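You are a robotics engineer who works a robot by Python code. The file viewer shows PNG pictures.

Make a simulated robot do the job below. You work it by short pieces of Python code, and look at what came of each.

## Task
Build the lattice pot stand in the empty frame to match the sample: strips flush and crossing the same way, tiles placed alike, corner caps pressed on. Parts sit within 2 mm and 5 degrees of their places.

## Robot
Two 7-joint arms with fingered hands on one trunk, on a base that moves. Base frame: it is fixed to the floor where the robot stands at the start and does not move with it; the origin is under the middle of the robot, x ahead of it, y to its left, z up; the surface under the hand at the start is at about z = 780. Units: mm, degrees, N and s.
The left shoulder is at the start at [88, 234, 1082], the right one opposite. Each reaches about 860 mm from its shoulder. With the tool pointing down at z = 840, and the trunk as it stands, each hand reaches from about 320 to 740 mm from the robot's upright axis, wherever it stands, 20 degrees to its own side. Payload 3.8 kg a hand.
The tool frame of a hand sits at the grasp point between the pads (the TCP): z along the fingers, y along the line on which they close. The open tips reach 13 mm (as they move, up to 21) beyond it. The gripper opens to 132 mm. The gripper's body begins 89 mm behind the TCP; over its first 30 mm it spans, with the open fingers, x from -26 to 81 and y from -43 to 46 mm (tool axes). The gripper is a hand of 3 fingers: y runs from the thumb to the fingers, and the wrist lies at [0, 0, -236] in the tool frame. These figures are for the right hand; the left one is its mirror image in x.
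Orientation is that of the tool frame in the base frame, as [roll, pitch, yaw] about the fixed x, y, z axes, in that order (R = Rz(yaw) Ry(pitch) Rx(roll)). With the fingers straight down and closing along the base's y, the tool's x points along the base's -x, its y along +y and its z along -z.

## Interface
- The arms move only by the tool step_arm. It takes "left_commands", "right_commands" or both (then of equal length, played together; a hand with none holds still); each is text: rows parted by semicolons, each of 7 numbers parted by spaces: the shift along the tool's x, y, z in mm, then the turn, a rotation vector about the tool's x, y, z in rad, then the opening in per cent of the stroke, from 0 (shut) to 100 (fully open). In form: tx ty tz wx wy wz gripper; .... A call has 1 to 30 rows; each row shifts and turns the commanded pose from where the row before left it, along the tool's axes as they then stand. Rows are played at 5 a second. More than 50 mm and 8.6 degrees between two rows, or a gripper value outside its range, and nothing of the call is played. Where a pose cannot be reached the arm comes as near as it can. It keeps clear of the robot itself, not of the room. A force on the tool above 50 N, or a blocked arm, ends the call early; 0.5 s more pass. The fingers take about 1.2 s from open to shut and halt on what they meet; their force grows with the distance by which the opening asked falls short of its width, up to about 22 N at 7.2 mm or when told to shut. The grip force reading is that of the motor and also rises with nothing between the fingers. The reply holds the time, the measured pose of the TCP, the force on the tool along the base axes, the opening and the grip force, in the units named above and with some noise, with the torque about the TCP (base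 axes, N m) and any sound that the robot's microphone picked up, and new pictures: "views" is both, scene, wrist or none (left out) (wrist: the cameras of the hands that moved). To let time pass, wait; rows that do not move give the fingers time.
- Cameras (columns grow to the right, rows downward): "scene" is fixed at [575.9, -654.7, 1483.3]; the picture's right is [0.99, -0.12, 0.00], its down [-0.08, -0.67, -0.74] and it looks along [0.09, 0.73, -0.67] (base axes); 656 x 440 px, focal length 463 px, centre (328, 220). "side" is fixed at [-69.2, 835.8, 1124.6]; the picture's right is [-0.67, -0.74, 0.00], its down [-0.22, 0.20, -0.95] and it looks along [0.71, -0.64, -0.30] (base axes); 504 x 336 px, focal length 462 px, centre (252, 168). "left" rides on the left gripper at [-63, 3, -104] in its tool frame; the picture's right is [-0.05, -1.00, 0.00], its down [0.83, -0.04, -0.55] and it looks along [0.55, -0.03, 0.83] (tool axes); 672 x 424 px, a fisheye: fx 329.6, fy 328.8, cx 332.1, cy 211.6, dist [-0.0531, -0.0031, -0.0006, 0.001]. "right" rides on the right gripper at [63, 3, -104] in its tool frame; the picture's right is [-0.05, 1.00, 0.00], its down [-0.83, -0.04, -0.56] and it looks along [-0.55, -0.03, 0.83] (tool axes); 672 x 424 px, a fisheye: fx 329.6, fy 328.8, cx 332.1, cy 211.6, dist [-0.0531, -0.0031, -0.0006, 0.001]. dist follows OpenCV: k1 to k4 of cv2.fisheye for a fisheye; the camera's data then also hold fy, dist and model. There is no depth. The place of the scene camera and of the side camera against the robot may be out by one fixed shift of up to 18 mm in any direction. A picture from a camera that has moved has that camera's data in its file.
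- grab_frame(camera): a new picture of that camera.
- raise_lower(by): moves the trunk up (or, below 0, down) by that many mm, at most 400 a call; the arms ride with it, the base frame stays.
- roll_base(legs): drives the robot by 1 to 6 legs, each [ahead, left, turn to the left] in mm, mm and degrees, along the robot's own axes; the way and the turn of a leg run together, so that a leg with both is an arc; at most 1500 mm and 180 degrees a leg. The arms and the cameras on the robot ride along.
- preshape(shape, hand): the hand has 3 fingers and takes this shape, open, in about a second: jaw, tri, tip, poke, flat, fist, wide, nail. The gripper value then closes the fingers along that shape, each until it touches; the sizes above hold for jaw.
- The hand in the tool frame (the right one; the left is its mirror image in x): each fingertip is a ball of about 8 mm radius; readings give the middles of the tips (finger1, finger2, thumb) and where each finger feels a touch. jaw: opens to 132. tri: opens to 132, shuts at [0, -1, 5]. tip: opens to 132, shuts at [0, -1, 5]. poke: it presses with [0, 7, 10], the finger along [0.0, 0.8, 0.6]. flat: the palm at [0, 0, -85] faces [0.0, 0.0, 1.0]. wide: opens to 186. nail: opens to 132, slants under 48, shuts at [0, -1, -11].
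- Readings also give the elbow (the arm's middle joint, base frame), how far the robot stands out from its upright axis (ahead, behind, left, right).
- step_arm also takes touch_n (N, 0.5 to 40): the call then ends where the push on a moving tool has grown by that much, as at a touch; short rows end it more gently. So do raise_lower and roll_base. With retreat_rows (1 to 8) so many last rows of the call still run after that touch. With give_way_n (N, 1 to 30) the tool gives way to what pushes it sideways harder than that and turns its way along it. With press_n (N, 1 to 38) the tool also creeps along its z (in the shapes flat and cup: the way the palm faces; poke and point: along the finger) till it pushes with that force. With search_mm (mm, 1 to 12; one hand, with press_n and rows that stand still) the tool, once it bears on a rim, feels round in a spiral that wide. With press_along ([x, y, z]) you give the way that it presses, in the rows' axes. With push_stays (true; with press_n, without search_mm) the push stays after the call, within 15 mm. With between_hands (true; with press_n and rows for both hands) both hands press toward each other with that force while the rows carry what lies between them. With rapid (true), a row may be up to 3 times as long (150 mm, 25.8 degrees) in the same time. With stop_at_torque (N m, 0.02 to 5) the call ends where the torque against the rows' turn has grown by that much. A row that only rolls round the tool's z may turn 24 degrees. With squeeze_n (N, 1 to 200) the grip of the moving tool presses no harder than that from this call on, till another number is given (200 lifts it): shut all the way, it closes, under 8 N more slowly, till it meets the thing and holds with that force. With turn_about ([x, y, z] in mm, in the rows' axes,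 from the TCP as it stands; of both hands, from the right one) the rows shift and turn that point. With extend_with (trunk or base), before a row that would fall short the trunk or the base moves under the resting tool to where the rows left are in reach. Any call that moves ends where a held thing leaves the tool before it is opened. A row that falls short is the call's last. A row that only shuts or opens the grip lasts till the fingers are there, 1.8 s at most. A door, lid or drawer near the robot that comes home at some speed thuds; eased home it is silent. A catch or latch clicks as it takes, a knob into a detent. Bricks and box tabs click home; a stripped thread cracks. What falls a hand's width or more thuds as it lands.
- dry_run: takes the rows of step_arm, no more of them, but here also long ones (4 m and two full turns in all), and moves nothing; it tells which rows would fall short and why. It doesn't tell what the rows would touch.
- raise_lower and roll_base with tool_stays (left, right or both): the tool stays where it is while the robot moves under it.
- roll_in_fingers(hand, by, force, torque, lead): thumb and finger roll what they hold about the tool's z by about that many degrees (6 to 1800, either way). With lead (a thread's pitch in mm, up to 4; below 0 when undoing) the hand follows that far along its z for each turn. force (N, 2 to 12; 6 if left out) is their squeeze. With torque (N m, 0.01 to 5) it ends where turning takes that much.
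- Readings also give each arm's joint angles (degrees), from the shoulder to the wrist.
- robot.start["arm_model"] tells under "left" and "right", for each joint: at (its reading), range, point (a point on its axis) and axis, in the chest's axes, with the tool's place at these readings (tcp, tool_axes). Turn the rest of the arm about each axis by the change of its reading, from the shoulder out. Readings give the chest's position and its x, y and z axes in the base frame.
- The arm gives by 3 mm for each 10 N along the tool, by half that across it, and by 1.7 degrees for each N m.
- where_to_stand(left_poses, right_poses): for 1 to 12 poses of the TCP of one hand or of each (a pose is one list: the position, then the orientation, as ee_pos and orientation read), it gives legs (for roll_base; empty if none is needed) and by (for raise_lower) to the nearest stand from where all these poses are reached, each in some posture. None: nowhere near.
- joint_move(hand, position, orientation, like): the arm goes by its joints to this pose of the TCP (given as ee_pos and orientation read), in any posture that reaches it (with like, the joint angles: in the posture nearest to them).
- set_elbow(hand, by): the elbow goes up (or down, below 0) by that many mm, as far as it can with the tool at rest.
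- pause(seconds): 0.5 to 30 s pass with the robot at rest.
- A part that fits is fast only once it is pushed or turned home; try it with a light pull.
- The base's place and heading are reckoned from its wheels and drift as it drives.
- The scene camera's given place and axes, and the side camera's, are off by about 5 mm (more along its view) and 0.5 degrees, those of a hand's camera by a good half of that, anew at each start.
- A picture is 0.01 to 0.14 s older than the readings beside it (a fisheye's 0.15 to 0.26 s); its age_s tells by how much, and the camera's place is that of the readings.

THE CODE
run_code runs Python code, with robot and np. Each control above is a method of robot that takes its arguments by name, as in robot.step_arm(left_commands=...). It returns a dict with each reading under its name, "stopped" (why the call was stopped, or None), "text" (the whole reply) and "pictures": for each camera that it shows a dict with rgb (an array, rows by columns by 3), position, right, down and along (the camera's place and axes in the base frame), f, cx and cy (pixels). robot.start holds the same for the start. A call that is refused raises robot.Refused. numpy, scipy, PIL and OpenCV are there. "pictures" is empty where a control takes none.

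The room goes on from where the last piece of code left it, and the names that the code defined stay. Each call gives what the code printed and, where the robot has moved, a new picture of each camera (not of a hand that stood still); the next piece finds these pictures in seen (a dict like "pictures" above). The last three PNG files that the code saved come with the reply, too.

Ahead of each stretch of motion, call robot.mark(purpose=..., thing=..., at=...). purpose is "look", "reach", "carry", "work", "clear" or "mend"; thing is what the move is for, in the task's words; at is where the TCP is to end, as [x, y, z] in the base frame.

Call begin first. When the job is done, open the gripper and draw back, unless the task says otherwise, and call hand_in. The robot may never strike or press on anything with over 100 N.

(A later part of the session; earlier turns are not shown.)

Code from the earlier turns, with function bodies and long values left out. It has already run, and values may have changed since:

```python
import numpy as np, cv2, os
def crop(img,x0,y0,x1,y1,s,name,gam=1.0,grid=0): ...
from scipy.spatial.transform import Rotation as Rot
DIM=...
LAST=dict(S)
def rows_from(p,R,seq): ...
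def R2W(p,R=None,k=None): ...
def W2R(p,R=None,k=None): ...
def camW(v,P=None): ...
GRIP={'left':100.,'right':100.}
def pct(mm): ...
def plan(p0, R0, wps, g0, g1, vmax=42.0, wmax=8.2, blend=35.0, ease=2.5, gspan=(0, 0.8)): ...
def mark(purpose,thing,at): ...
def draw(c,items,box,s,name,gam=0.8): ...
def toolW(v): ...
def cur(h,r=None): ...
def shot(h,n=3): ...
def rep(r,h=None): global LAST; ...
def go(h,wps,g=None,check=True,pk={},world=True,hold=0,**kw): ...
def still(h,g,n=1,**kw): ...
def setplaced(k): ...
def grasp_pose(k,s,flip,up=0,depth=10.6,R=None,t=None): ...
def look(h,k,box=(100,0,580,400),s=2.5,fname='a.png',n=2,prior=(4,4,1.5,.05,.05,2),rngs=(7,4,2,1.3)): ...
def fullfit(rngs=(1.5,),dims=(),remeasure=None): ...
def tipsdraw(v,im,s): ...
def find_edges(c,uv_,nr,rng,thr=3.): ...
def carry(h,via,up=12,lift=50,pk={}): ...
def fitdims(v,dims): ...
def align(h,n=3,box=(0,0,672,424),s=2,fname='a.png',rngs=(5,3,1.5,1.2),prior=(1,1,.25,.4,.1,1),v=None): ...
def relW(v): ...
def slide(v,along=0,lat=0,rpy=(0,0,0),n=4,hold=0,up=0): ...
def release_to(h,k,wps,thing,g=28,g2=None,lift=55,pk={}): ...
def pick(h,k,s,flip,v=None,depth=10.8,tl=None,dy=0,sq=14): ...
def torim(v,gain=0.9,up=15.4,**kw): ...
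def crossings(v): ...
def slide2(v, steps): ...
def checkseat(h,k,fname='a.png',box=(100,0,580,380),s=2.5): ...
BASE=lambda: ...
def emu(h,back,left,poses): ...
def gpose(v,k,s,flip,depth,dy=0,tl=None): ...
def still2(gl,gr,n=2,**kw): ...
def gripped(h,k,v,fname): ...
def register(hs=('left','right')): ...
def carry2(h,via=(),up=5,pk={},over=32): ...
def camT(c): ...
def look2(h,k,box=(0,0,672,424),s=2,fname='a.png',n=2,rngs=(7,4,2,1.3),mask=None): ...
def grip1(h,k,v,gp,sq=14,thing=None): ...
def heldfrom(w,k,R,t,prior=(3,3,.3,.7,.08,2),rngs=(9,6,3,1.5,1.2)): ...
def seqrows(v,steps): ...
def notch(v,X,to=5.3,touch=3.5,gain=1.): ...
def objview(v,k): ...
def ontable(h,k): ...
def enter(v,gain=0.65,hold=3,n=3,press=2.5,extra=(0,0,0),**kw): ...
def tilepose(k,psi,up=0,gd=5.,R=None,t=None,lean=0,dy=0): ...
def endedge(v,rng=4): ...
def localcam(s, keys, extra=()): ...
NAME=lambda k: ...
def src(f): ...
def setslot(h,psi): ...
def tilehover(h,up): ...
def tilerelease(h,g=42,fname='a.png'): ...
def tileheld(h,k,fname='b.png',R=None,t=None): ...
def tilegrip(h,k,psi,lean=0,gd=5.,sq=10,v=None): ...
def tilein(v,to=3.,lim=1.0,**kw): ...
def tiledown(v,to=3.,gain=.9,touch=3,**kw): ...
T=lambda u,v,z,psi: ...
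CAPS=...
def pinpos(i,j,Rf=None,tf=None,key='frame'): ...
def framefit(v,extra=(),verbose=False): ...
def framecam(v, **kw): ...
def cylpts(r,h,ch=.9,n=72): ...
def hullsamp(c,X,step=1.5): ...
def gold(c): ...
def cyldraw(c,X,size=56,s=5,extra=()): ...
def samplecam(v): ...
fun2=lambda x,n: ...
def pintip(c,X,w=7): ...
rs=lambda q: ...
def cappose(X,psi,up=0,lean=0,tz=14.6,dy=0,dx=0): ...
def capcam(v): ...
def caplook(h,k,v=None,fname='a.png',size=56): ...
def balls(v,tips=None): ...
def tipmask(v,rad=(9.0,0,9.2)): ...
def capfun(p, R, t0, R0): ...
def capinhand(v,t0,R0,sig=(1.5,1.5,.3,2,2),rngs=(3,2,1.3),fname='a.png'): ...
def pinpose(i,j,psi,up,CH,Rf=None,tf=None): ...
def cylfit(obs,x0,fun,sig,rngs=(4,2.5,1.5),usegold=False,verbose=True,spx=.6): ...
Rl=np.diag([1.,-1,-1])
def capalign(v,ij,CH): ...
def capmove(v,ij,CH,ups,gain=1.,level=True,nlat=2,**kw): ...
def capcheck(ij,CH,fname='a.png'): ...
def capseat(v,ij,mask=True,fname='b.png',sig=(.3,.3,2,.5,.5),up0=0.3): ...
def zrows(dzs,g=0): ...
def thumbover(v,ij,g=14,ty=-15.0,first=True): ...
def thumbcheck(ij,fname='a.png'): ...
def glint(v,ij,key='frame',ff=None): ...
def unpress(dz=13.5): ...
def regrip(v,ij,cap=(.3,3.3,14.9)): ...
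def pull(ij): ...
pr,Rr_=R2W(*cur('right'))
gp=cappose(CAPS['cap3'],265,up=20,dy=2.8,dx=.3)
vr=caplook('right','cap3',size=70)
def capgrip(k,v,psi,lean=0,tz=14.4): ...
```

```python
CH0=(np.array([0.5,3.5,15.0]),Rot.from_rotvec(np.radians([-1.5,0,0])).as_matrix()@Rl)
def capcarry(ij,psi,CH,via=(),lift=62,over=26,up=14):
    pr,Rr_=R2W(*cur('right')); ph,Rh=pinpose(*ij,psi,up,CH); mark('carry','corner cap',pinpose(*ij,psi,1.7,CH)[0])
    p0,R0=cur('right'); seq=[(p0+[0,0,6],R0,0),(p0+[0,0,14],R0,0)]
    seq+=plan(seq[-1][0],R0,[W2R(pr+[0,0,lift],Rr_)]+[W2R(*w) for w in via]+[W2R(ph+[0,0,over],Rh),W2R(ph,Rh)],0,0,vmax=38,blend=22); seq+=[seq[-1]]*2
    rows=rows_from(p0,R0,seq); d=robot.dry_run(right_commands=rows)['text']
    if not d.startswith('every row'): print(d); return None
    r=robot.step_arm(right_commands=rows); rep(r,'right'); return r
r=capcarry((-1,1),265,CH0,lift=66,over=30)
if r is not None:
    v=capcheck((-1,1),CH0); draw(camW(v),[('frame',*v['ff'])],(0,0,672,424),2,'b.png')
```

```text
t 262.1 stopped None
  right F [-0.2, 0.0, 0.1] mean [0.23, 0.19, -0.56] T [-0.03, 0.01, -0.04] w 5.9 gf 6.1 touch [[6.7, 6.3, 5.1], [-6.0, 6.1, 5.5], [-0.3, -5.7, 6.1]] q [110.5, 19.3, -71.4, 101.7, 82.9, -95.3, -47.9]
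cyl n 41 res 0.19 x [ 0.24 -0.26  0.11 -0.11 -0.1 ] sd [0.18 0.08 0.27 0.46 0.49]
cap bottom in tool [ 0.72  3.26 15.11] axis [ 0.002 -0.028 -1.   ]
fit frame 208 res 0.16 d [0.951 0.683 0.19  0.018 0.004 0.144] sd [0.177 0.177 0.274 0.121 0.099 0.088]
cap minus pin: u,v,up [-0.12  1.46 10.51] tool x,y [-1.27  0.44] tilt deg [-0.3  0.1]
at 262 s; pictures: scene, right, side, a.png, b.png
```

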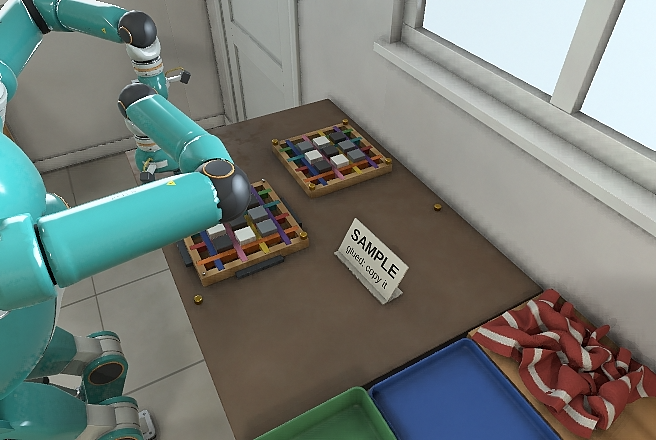

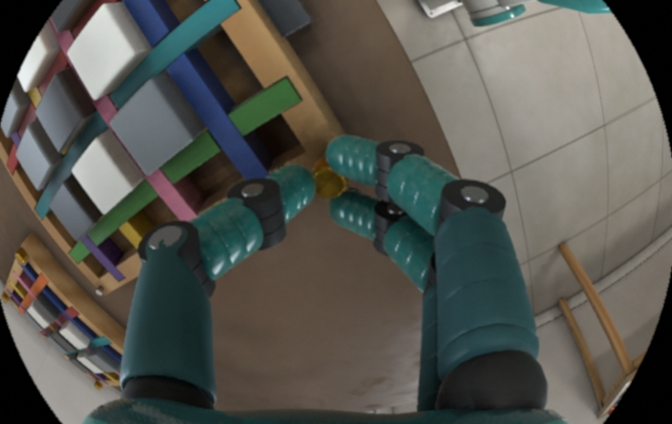

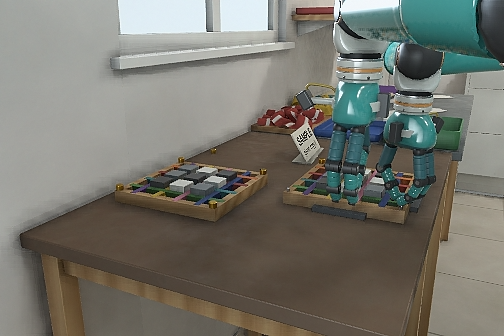

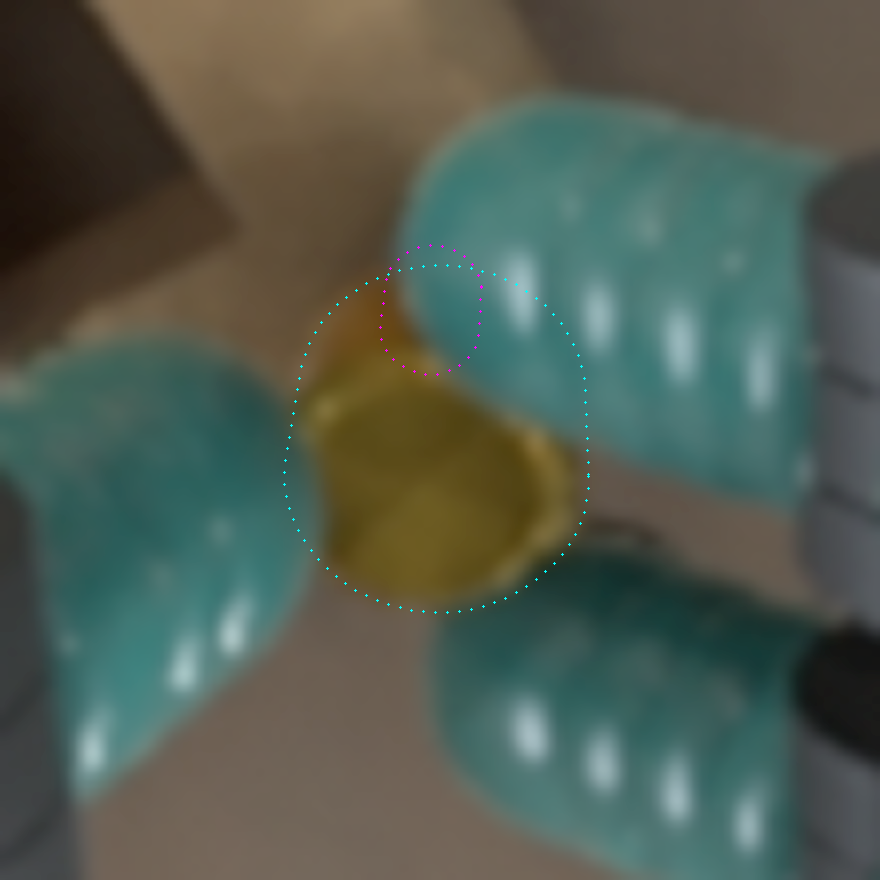

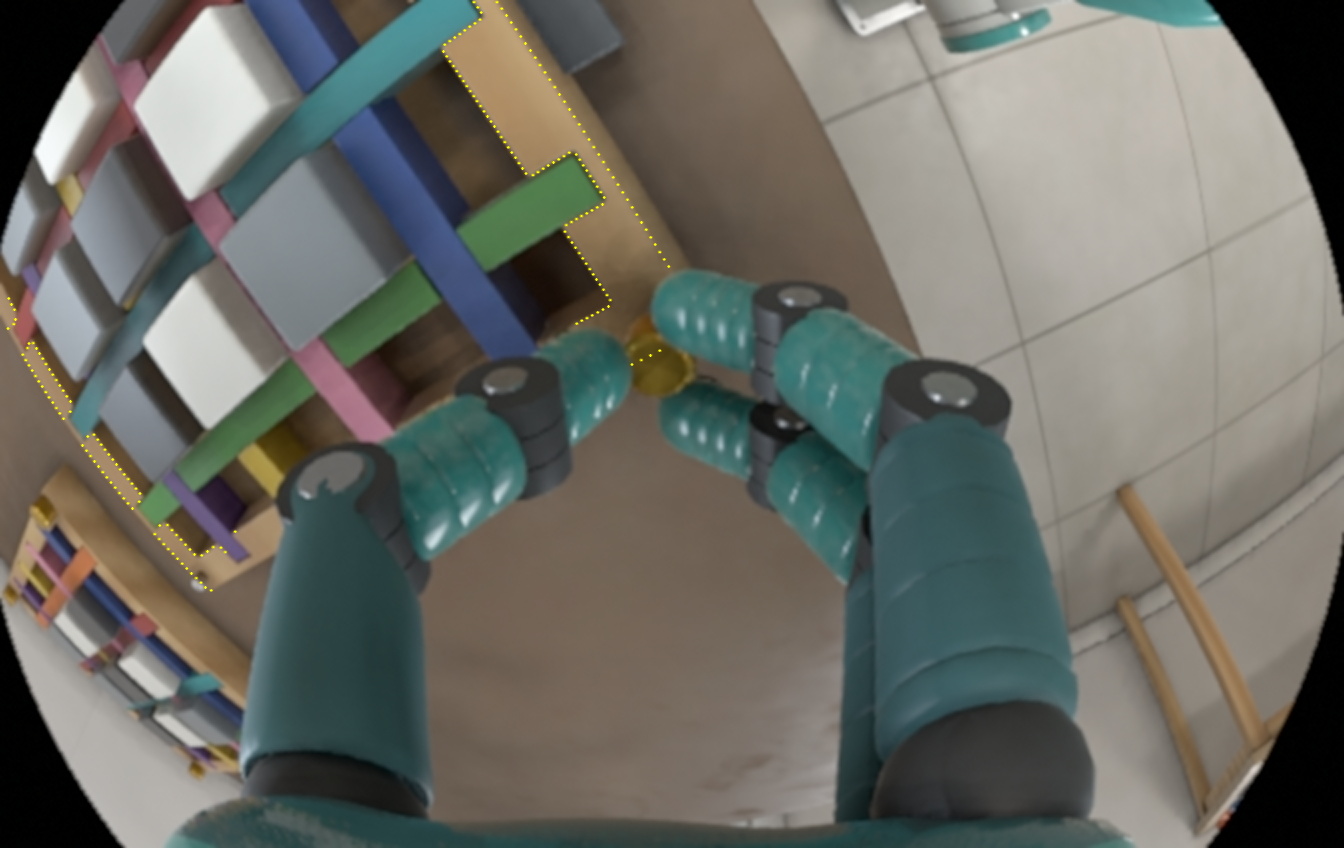

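```python
def capon(v,ij,CH,lim=.7):
    p,R=toolW(v); d=p+R@CH[0]-pinpos(*ij,*v['ff'])
    capmove(v,ij,CH,[(d[2]+8.8)/2,8.8,8.8,8.8],gain=.9,touch_n=2.5); v=capcheck(ij,CH)
    if np.linalg.norm(v['dd'][:2])>lim: print('CHECK'); return v
    u0=v['dd'][2]; capmove(v,ij,CH,list(np.linspace(u0,1.0,6)[1:])+[1.0],gain=.4,level=False,touch_n=2.5)
    return capcheck(ij,CH)
CH=(np.array([0.65,3.3,15.05]),CH0[1])
v=capon(v,(-1,1),CH)
```

```text
t 263.1 stopped None
  right F [-0.5, -0.4, -0.9] mean [0.05, 0.14, -0.42] T [-0.02, 0.01, 0.06] w 5.9 gf 6.7 touch [[6.3, 5.9, 5.0], [-5.8, 6.5, 5.3], [-0.5, -4.5, 6.4]] q [110.2, 19.6, -71.3, 101.5, 83.4, -95.3, -48.4]
cyl n 42 res 0.22 x [-0.02 -0.11  0.11 -0.14 -0.13] sd [0.18 0.08 0.27 0.46 0.49]
cap bottom in tool [ 0.61  3.21 15.16] axis [ 0.002 -0.029 -1.   ]
fit frame 188 res 0.14 d [ 0.469 -1.57  -0.248 -0.001  0.045  0.183] sd [0.186 0.213 0.296 0.123 0.107 0.103]
cap minus pin: u,v,up [-0.21 -0.81  9.7 ] tool x,y [ 0.88 -0.38] tilt deg [0.4 0.2]
CHECK
at 263 s; pictures: scene, side, a.png
```

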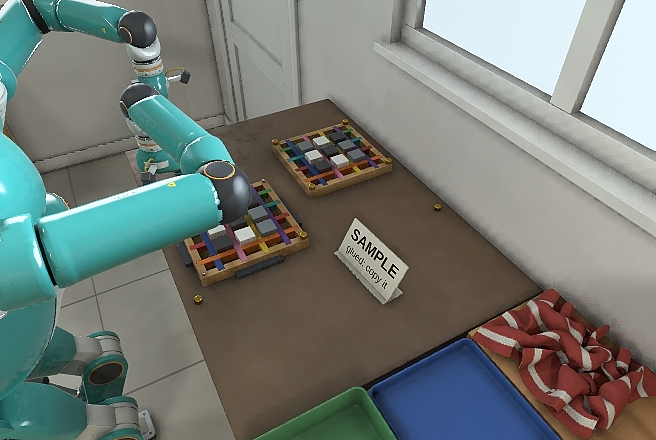

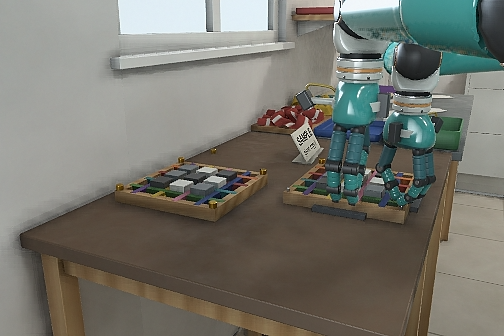

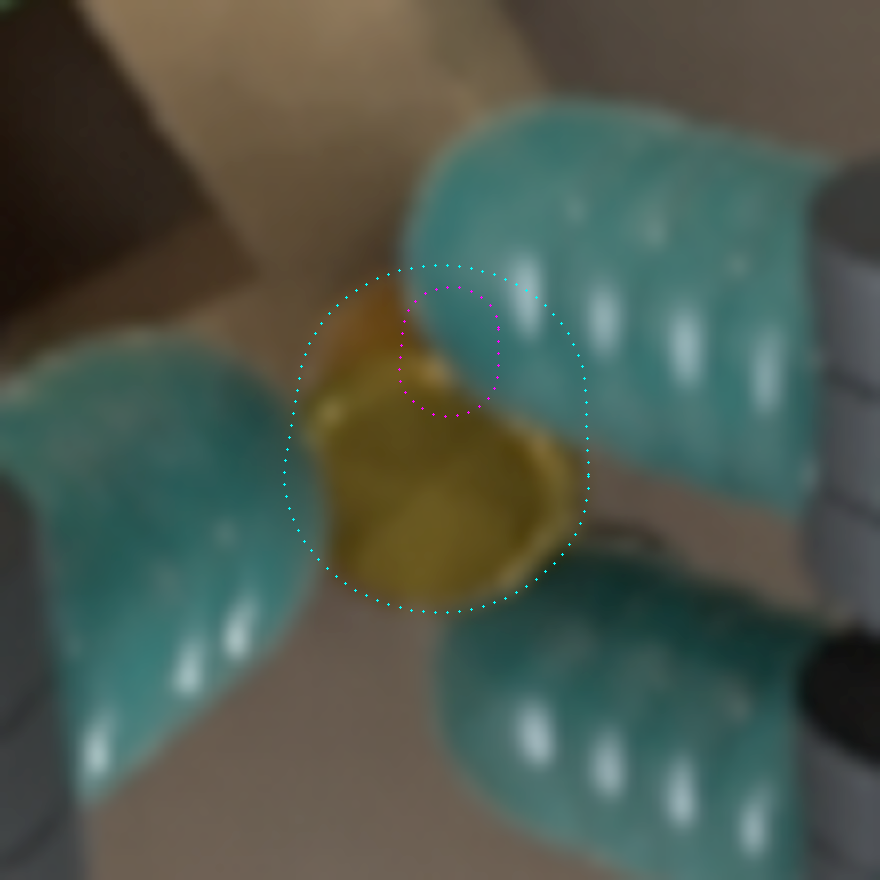

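```python
capmove(v,(-1,1),CH,[8.6,7.4,6,4.4,2.8,1.2,1.2],gain=.55,level=False,touch_n=2.5)
v=capcheck((-1,1),CH)
```

```text
t 264.9 stopped None
  right F [-0.3, 0.5, 1.5] mean None T [0.04, -0.02, 0.0] w 5.9 gf 5.8 touch [[6.7, 5.9, 5.2], [-5.3, 7.1, 4.6], [-0.1, -4.8, 4.5]] q [109.4, 19.3, -72.0, 101.4, 82.5, -94.7, -48.5]
cyl n 43 res 0.30 x [-0.22 -0.37  0.14 -0.21 -0.13] sd [0.18 0.09 0.27 0.47 0.49]
cap bottom in tool [ 0.41  2.97 15.19] axis [ 0.002 -0.03  -1.   ]
fit frame 206 res 0.16 d [ 1.299 -0.65   0.618 -0.031  0.044  0.135] sd [0.178 0.172 0.269 0.121 0.097 0.085]
cap minus pin: u,v,up [-0.63 -0.3   0.86] tool x,y [0.56 0.41] tilt deg [0.4 0.2]
at 265 s; pictures: scene, right, side, a.png
```

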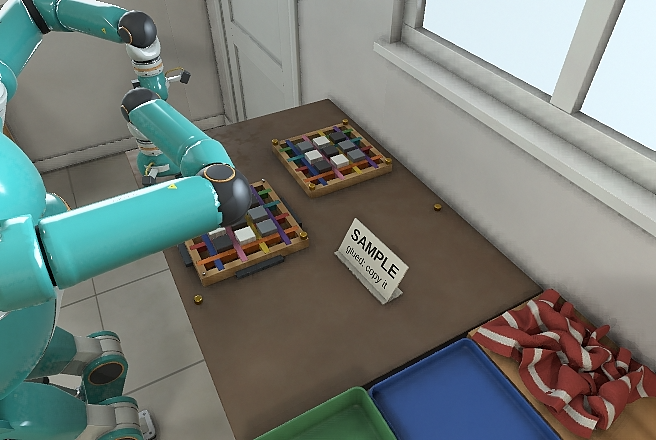

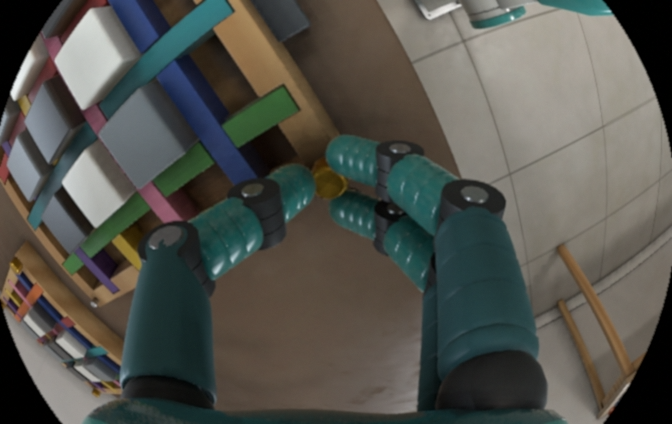

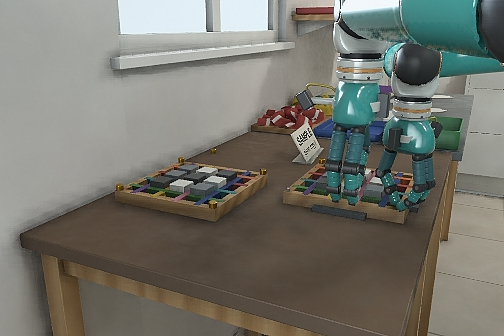

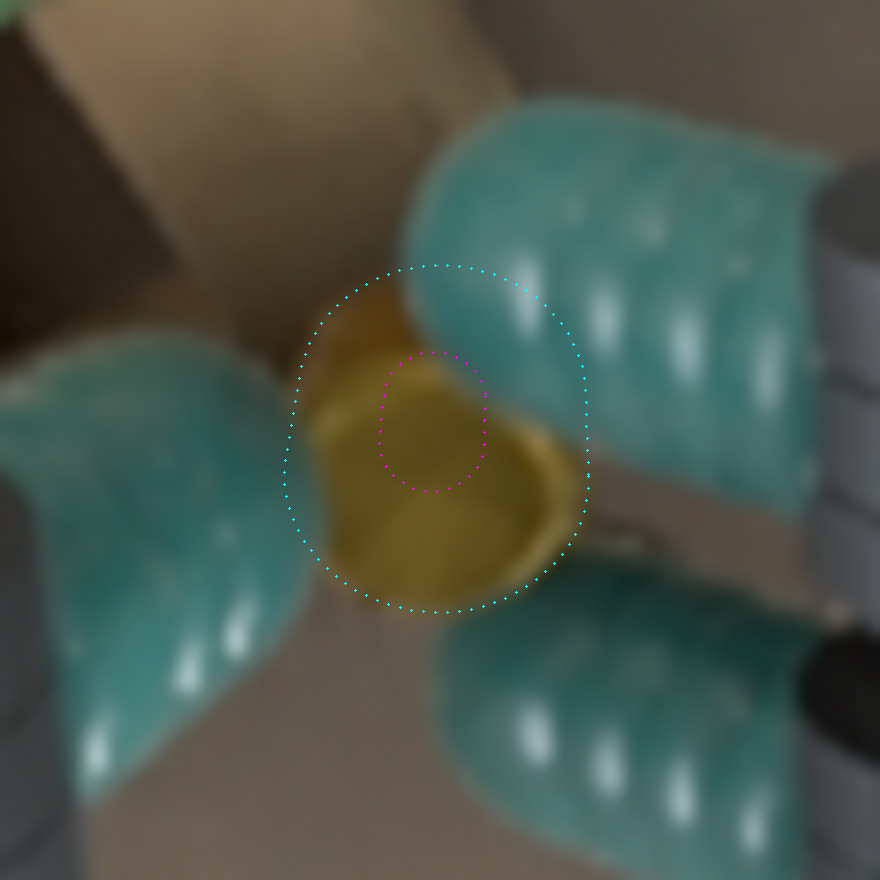

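```python
def thumbover(v,ij,g=14,ty=-15.0,clear=4.5):
    p,R=toolW(v); P=pinpos(*ij,*v['ff']); top=P+[0,0,DIM['ch']]
    pt=top+[0,0,clear]-R@np.array([.3,ty,14.3]); G=pct(g)
    mark('work','corner cap',pt-[0,0,5])
    seq=[(p,R,G),(np.r_[p[:2],p[2]+.6*(pt[2]-p[2])],R,G),(np.r_[p[:2]+.15*(pt-p)[:2],pt[2]],R,G),(np.r_[p[:2]+.7*(pt-p)[:2],pt[2]],R,G),(pt,R,G),(pt,R,G)]
    r=robot.step_arm(right_commands=rows_from(p,R,seq)); GRIP['right']=G; rep(r,'right'); return r
def thumbpress(v,ij,F=22,**kw):
    p,R=toolW(v); t=R.T@(pinpos(*ij,*v['ff'])+[0,0,DIM['ch']]-p)
    if abs(t[0])>3 or abs(t[1]+15)>3.5: print('CHECK'); return v,None
    glint(v,ij); r=robot.step_arm(right_commands=zrows([0]*6,GRIP['right']),press_n=F,**kw); rep(r,'right')
    v=thumbcheck(ij,'b.png'); glint(v,ij); return v,r
thumbover(v,(-1,1)); v=thumbcheck((-1,1))
v,r=thumbpress(v,(-1,1))
```

```text
t 266.9 stopped None
  right F [0.5, -0.9, -0.1] mean None T [-0.01, 0.05, 0.03] w 12.3 gf 0.1 touch None q [110.9, 17.6, -70.9, 102.3, 83.8, -96.1, -45.7]
fit frame 250 res 0.15 d [ 1.237 -0.208  0.148 -0.015  0.008  0.067] sd [0.18  0.129 0.259 0.119 0.085 0.067]
cap top in tool [  0.26 -13.59  19.18]
glint height [12.57 11.93 11.73]
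t 268.3 stopped None
  right F [1.0, -4.1, 24.3] mean [1.91, -2.35, 14.98] T [-0.12, -0.43, -0.07] w 13.7 gf 0.0 touch [None, None, [-0.6, -15.4, 12.6]] q [110.5, 17.4, -71.6, 102.3, 82.5, -95.9, -45.4]
  >> ['heard: snap']
fit frame 246 res 0.17 d [ 0.709 -0.594  1.672  0.002 -0.074  0.129] sd [0.184 0.134 0.251 0.118 0.082 0.069]
cap top in tool [  0.32 -12.72  13.77]
glint height [10.79 10.7  10.6 ]
at 268 s; pictures: scene, right, side, a.png, b.png
```

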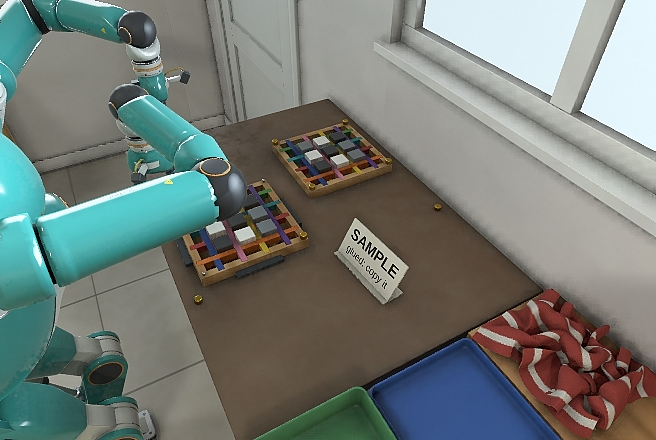

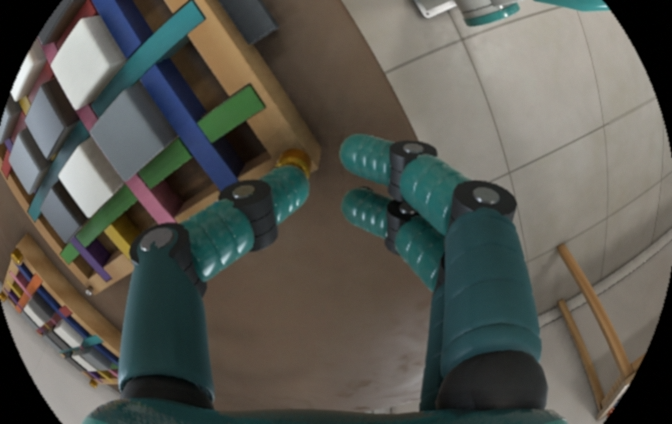

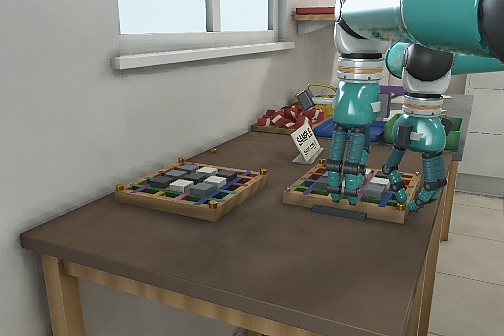

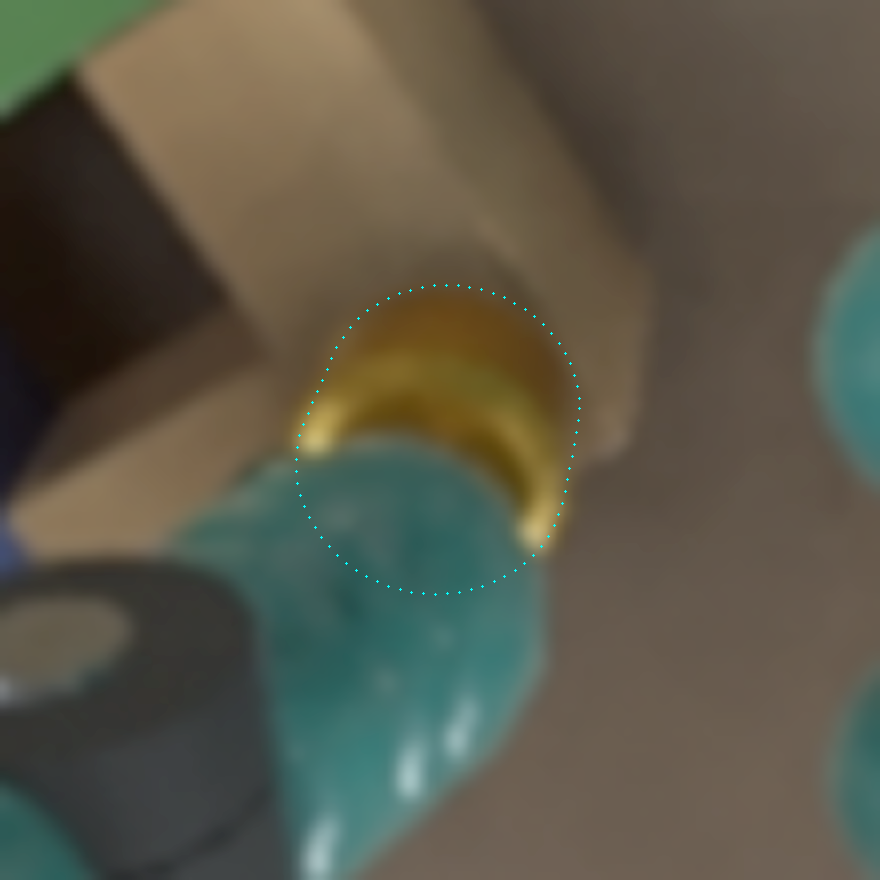

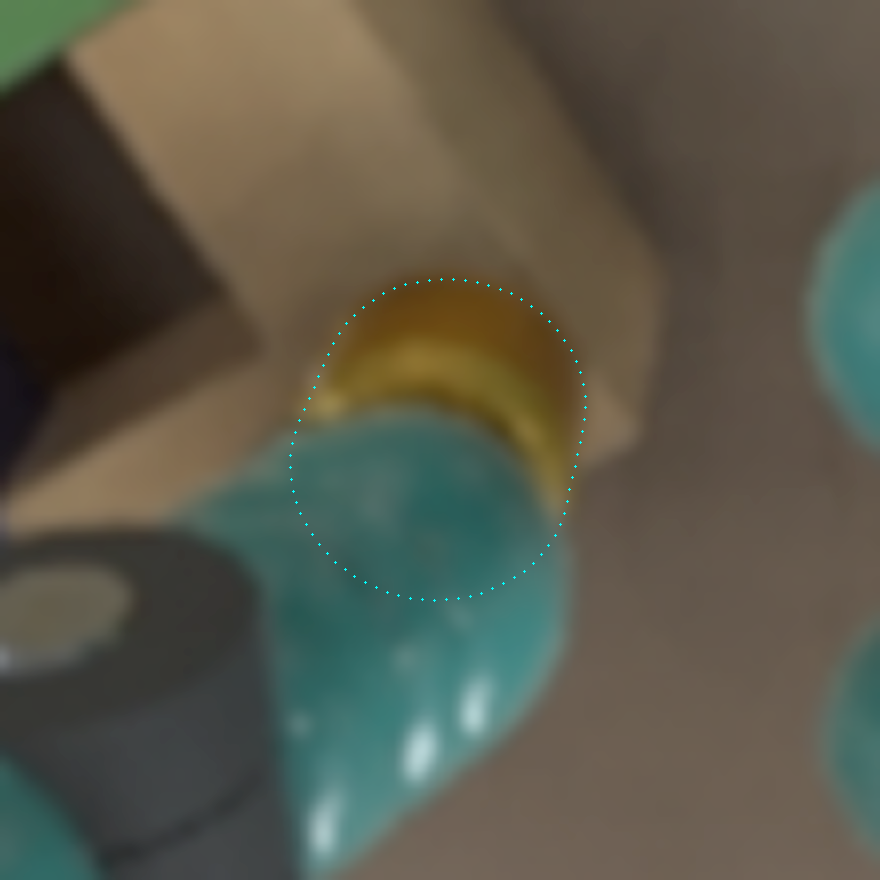

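```python
def regrip(v,ij,cap=(.3,3.3,15.6)):
    p,R=toolW(v); P=pinpos(*ij,*v['ff']); pt=P-R@np.array(cap); G=GRIP['right']; zt=max(p[2],pt[2]+13.5)
    seq=[(np.r_[(p[:2]+pt[:2])/2,zt],R,G),(np.r_[pt[:2],zt],R,G),(np.r_[pt[:2],(zt+pt[2])/2],R,G),(pt,R,G),(pt,R,G)]
    mark('work','corner cap',pt)
    r=robot.step_arm(right_commands=rows_from(p,R,seq),touch_n=4); rep(r,'right'); return r
def pull(ij):
    r=still('right',0,2,squeeze_n=8)
    r=robot.step_arm(right_commands=zrows([-1.3,-1.3,-1.2,0])); rep(r,'right')
    v=thumbcheck(ij); return v,r
unpress(17); v=thumbcheck((-1,1))
r=regrip(v,(-1,1)); v=thumbcheck((-1,1),'b.png'); glint(v,(-1,1))
p,R=toolW(v); t=R.T@(pinpos(-1,1,*v['ff'])-p)
if abs(t[0]-.3)<1.8 and abs(t[1]-3.3)<2.5 and t[2]<17: v,r=pull((-1,1))
```

```text
t 269.4 stopped None
  right F [0.8, -0.3, 0.4] mean None T [-0.05, -0.03, 0.02] w 12.0 gf 0.0 touch None q [111.0, 17.6, -70.8, 102.7, 83.4, -96.3, -45.1]
fit frame 246 res 0.15 d [ 1.114 -0.841  1.351 -0.004 -0.     0.051] sd [0.184 0.138 0.258 0.119 0.084 0.071]
cap top in tool [  0.35 -14.83  20.89]
t 271.1 stopped None
  right F [0.8, -0.9, 0.0] mean None T [0.03, 0.02, -0.01] w 13.3 gf 0.0 touch None q [109.2, 19.1, -71.8, 101.7, 81.8, -95.0, -48.0]
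fit frame 215 res 0.16 d [-0.174  0.256 -0.807  0.014  0.015  0.198] sd [0.181 0.212 0.255 0.125 0.09  0.105]
cap top in tool [0.27 2.81 5.56]
glint height [12.35 11.91 10.93]
t 272.2 stopped None
  right F [0.2, -1.0, 0.8] mean [-0.07, 0.06, -0.02] T [0.01, 0.02, 0.02] w 4.5 gf 6.1 touch [[7.2, 5.8, 5.4], [-5.7, 7.0, 5.4], [0.3, -5.2, 6.9]] q [109.2, 19.2, -71.9, 101.7, 81.7, -95.1, -48.0]
t 273.2 stopped None
  right F [-0.6, -0.9, 1.0] mean None T [0.0, 0.02, -0.01] w 2.5 gf 4.8 touch [[7.5, 5.8, 11.2], [-6.9, 4.4, 12.2], [0.3, -4.4, 8.8]] q [109.5, 19.3, -71.4, 101.8, 82.2, -95.4, -48.0]
fit frame 204 res 0.16 d [ 0.768 -0.377 -0.706  0.002  0.039 -0.055] sd [0.189 0.172 0.279 0.12  0.1   0.086]
cap top in tool [0.   2.91 8.97]
at 273 s; pictures: scene, right, side, b.png, a.png
```

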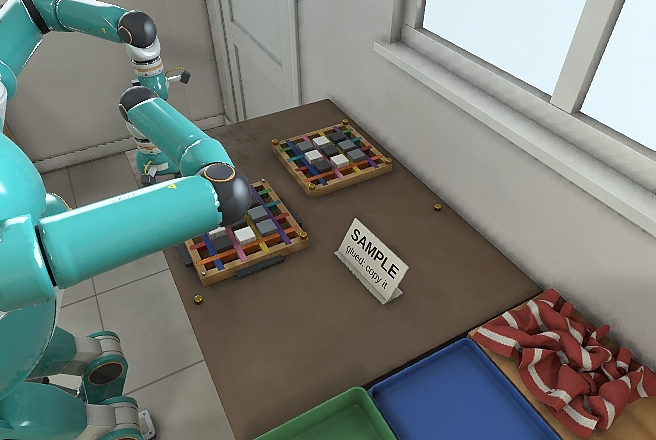

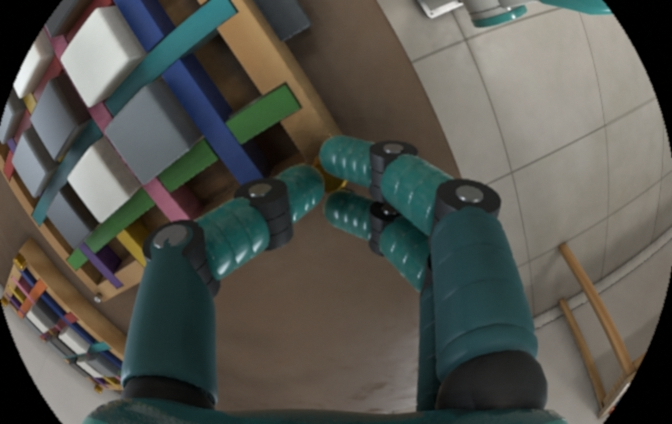

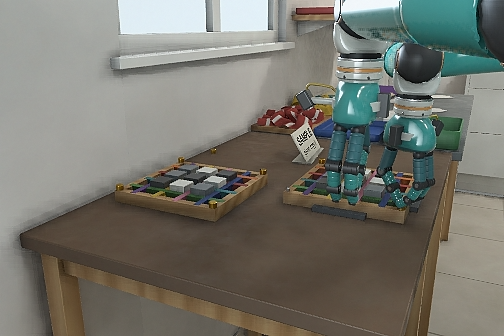

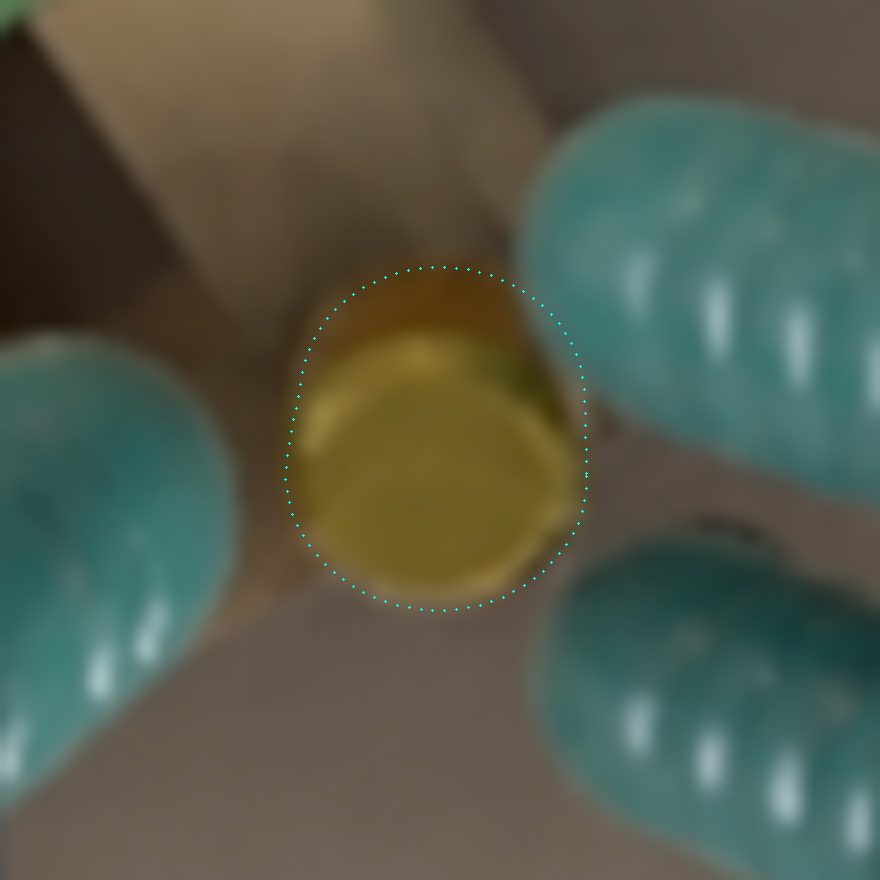

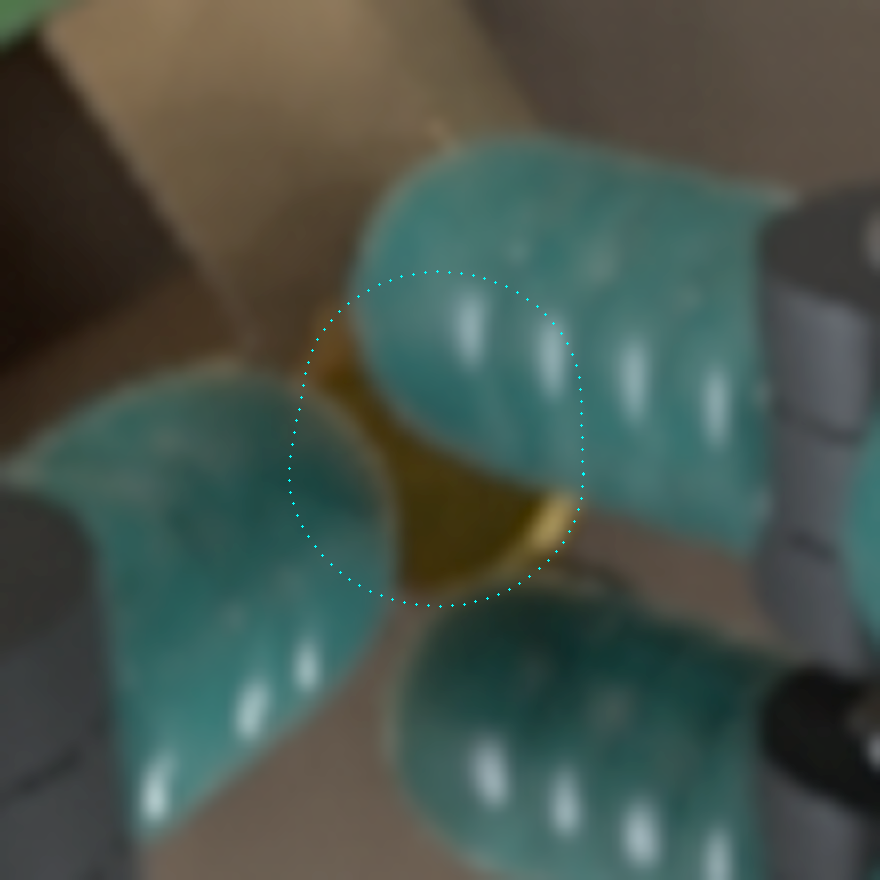

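```python
pr,Rr_=R2W(*cur('right')); gp=cappose(CAPS['cap1'],265,up=22,dy=2.8,dx=.3)
mark('reach','corner cap',gp[0]-[0,0,22])
r=go('right',[(pr+[0,0,32],Rr_),(gp[0]+[0,0,36],gp[1]),gp],g=pct(25),pk=dict(gspan=(0,0.4),blend=25),hold=2)
if r is not None: vr=caplook('right','cap1',size=70)
```

```text
t 275.5 stopped None
  right F [0.0, -0.2, -0.3] mean [0.7, 0.06, 0.23] T [-0.02, -0.01, -0.04] w 24.9 gf 0.1 touch None q [90.6, 64.7, -62.5, 140.1, 84.7, -92.9, -57.7]
  rows 11 uvz [ 325.4 -231.8  818.2] psi 265.1 err [-0.79 -1.55  1.38] [-0.35  0.29  0.13]
jit [ 0.804 -0.392  0.601  0.007  0.007  0.03 ] [0.23]
cyl n 72 res 0.27 x [386.38 -92.51] sd [0.06 0.06]
cap1 moved [-0.1 -1. ]
cap in tool [-0.5  1.2 37.3]
at 276 s; pictures: scene, right, side, a.png
```

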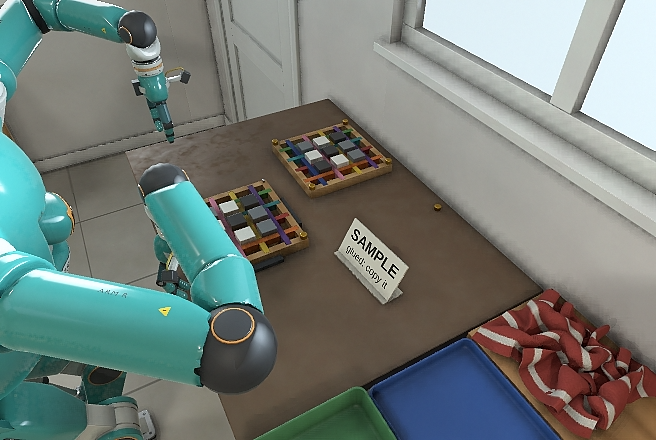

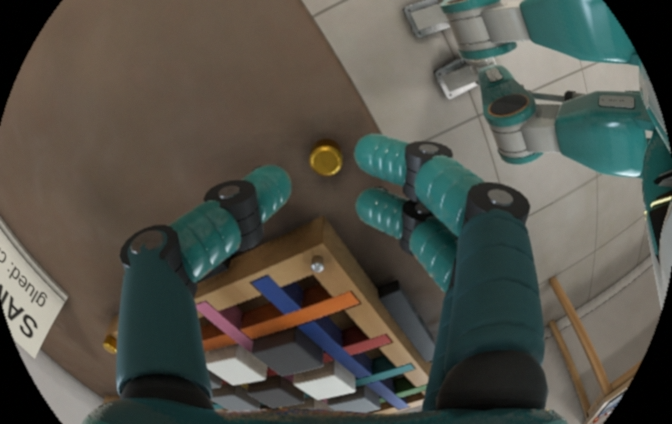

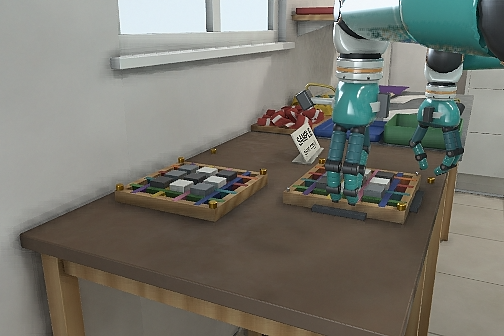

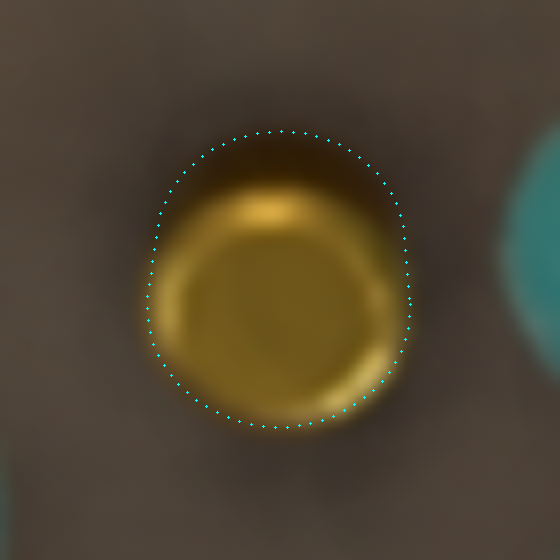

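```python
v=capgrip('cap1',vr,265)
if v is not None and all(x is not None for x in LAST['right_touch']) and LAST['right_grasp_force']>3:
    r=capcarry((-1,-1),265,CH0,lift=44,over=7,up=14)
    if r is not None: v=capcheck((-1,-1),CH0)
```

```text
t 277.4 stopped stopped in row 5 (right hand): the force on the tool changed by as much as was asked; the commanded pose now lies on the row's line, as far along as the tool got
  right F [-0.2, -0.3, 0.2] mean None T [-0.02, -0.03, 0.02] w 24.9 gf 0.0 touch None q [87.7, 64.2, -64.5, 139.3, 79.9, -91.2, -58.8]
  rows 5 uvz [ 327.5 -232.3  795. ] psi 265.1 err [ 0.67 -0.1  -0.32] [0.22 0.15 0.15]
jit [1.344 0.03  0.795 0.003 0.01  0.026] [0.22]
cyl n 61 res 0.23 x [386.24 -92.54] sd [0.06 0.05]
cap1 moved [-0.1 -0. ]
cap in tool [ 0.8  3.1 14.2]
t 279.1 stopped None
  right F [0.9, 0.2, 0.9] mean [0.16, -0.21, 1.51] T [0.02, -0.02, 0.0] w 6.2 gf 6.1 touch [[5.7, 6.6, 5.2], [-5.9, 6.6, 4.7], [-1.0, -3.9, 4.8]] q [87.7, 64.2, -64.5, 139.3, 79.9, -91.2, -58.8]
[[11.7, 9.9, 5.5], [-12.4, 11.7, 5.1], [0.0, -11.2, 3.4]]
t 280.8 stopped None
  right F [0.1, -0.7, 0.1] mean [0.38, 0.29, -0.07] T [0.02, 0.0, -0.02] w 6.0 gf 5.8 touch [[6.1, 7.5, 5.6], [-6.9, 7.0, 5.4], [-1.1, -3.5, 4.3]] q [95.7, 56.5, -63.0, 133.1, 84.8, -96.2, -56.0]
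cyl n 39 res 0.45 x [-0.39  0.37 -0.08  0.05  0.  ] sd [0.18 0.09 0.28 0.48 0.49]
cap bottom in tool [ 0.11  3.86 14.92] axis [-0.    -0.025 -1.   ]
fit frame 183 res 0.21 d [ 0.612  0.059  1.858 -0.002 -0.244  0.208] sd [0.249 0.284 0.332 0.119 0.097 0.082]
cap minus pin: u,v,up [-1.72  1.11 12.54] tool x,y [-0.19  1.67] tilt deg [0.1 0.2]
at 281 s; pictures: scene, right, side, b.png, a.png
```

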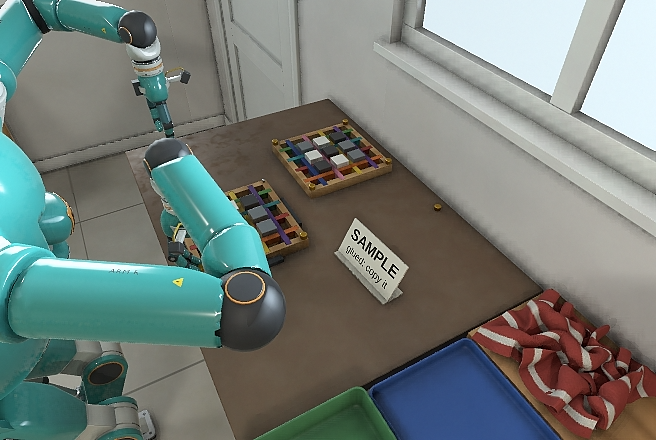

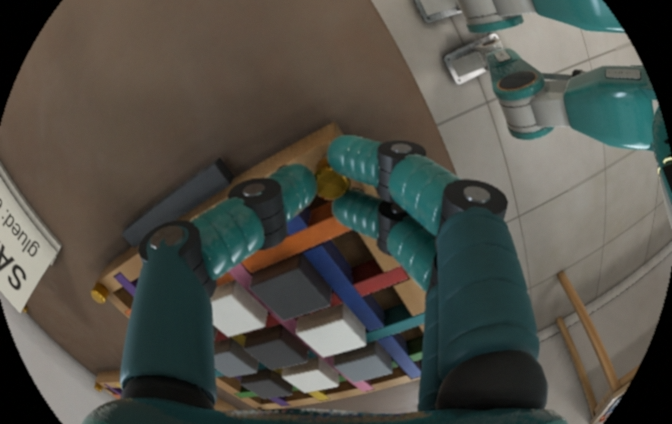

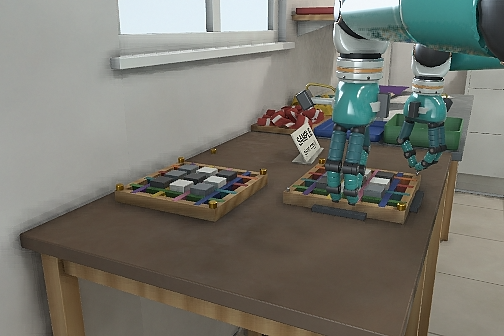

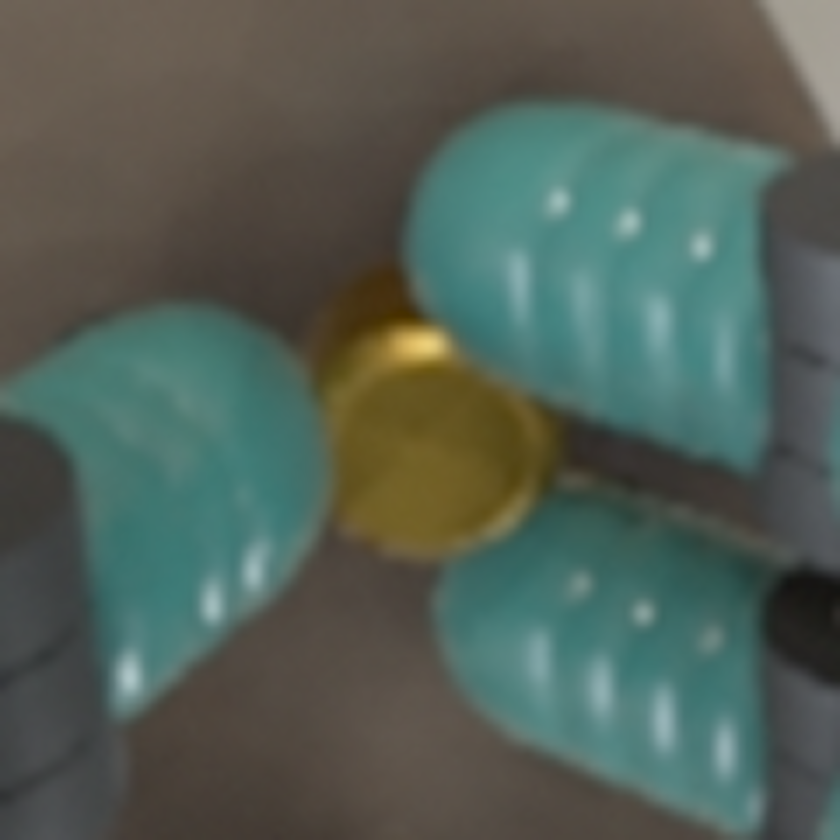

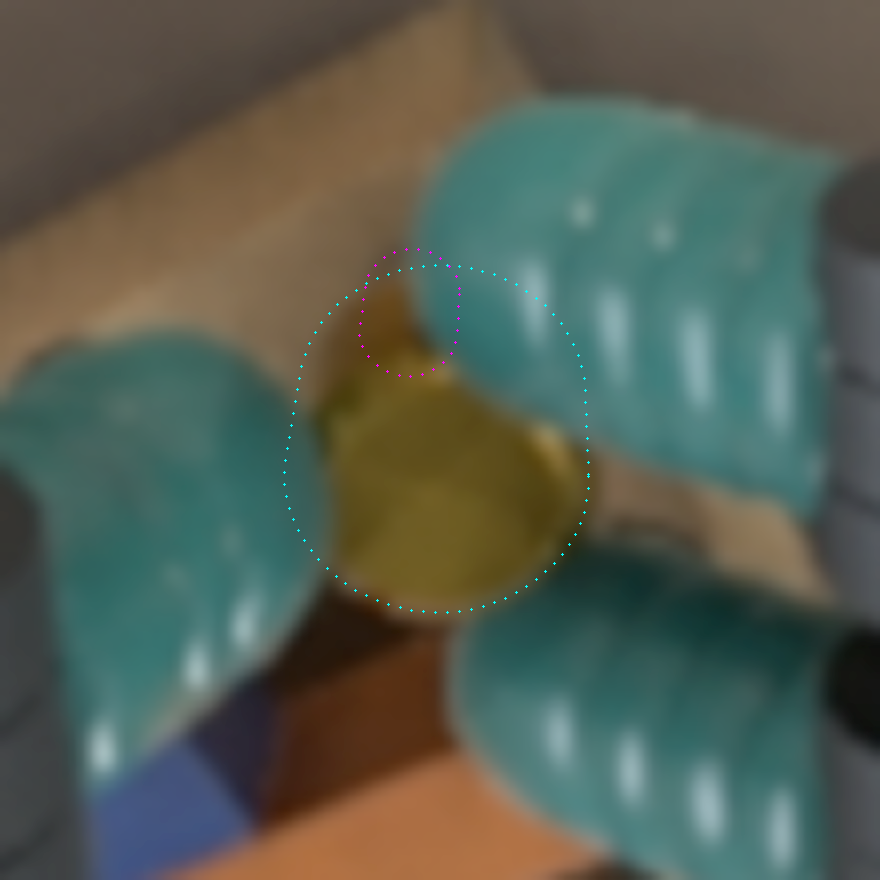

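```python
CH=(np.array([0.4,3.9,14.45]),CH0[1])
draw(camW(v),[('frame',*v['ff'])],(60,90,500,424),3,'b.png')
v=capon(v,(-1,-1),CH)
```

```text
t 281.8 stopped None
  right F [-0.1, 0.3, -0.2] mean [0.09, -0.06, -0.17] T [-0.02, 0.01, 0.04] w 6.0 gf 6.2 touch [[5.8, 7.3, 4.8], [-6.8, 7.0, 5.1], [-1.4, -4.1, 5.5]] q [95.0, 56.8, -63.1, 132.7, 84.5, -95.7, -56.9]
cyl n 37 res 0.35 x [-0.03  0.12  0.06 -0.09 -0.09] sd [0.18 0.09 0.27 0.48 0.49]
cap bottom in tool [ 0.36  4.03 14.51] axis [ 0.001 -0.028 -1.   ]
fit frame 170 res 0.16 d [ 1.576 -0.616 -0.412 -0.015  0.019  0.046] sd [0.251 0.305 0.356 0.127 0.098 0.094]
cap minus pin: u,v,up [ 0.12  0.14 10.32] tool x,y [-0.17 -0.25] tilt deg [ 0.3 -0.1]
t 283.7 stopped stopped in row 6 (right hand): the force on the tool changed by as much as was asked; the commanded pose now lies on the row's line, as far along as the tool got
  right F [-0.4, -0.7, 1.8] mean None T [-0.01, 0.01, 0.02] w 6.1 gf 5.7 touch [[6.4, 6.9, 4.5], [-6.9, 6.4, 5.3], [-0.8, -3.6, 4.9]] q [94.0, 56.6, -63.9, 132.6, 83.0, -95.1, -57.1]
cyl n 39 res 0.24 x [-0.3  -0.43  0.11 -0.15 -0.13] sd [0.19 0.08 0.28 0.47 0.49]
cap bottom in tool [ 0.07  3.5  14.56] axis [ 0.002 -0.029 -1.   ]
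fit frame 160 res 0.13 d [ 0.814 -0.649 -0.336 -0.002 -0.018  0.024] sd [0.239 0.299 0.311 0.11  0.096 0.108]
cap minus pin: u,v,up [ 0.06 -0.24  1.46] tool x,y [ 0.18 -0.19] tilt deg [ 0.2 -0.2]
at 284 s; pictures: scene, right, side, b.png, a.png
```

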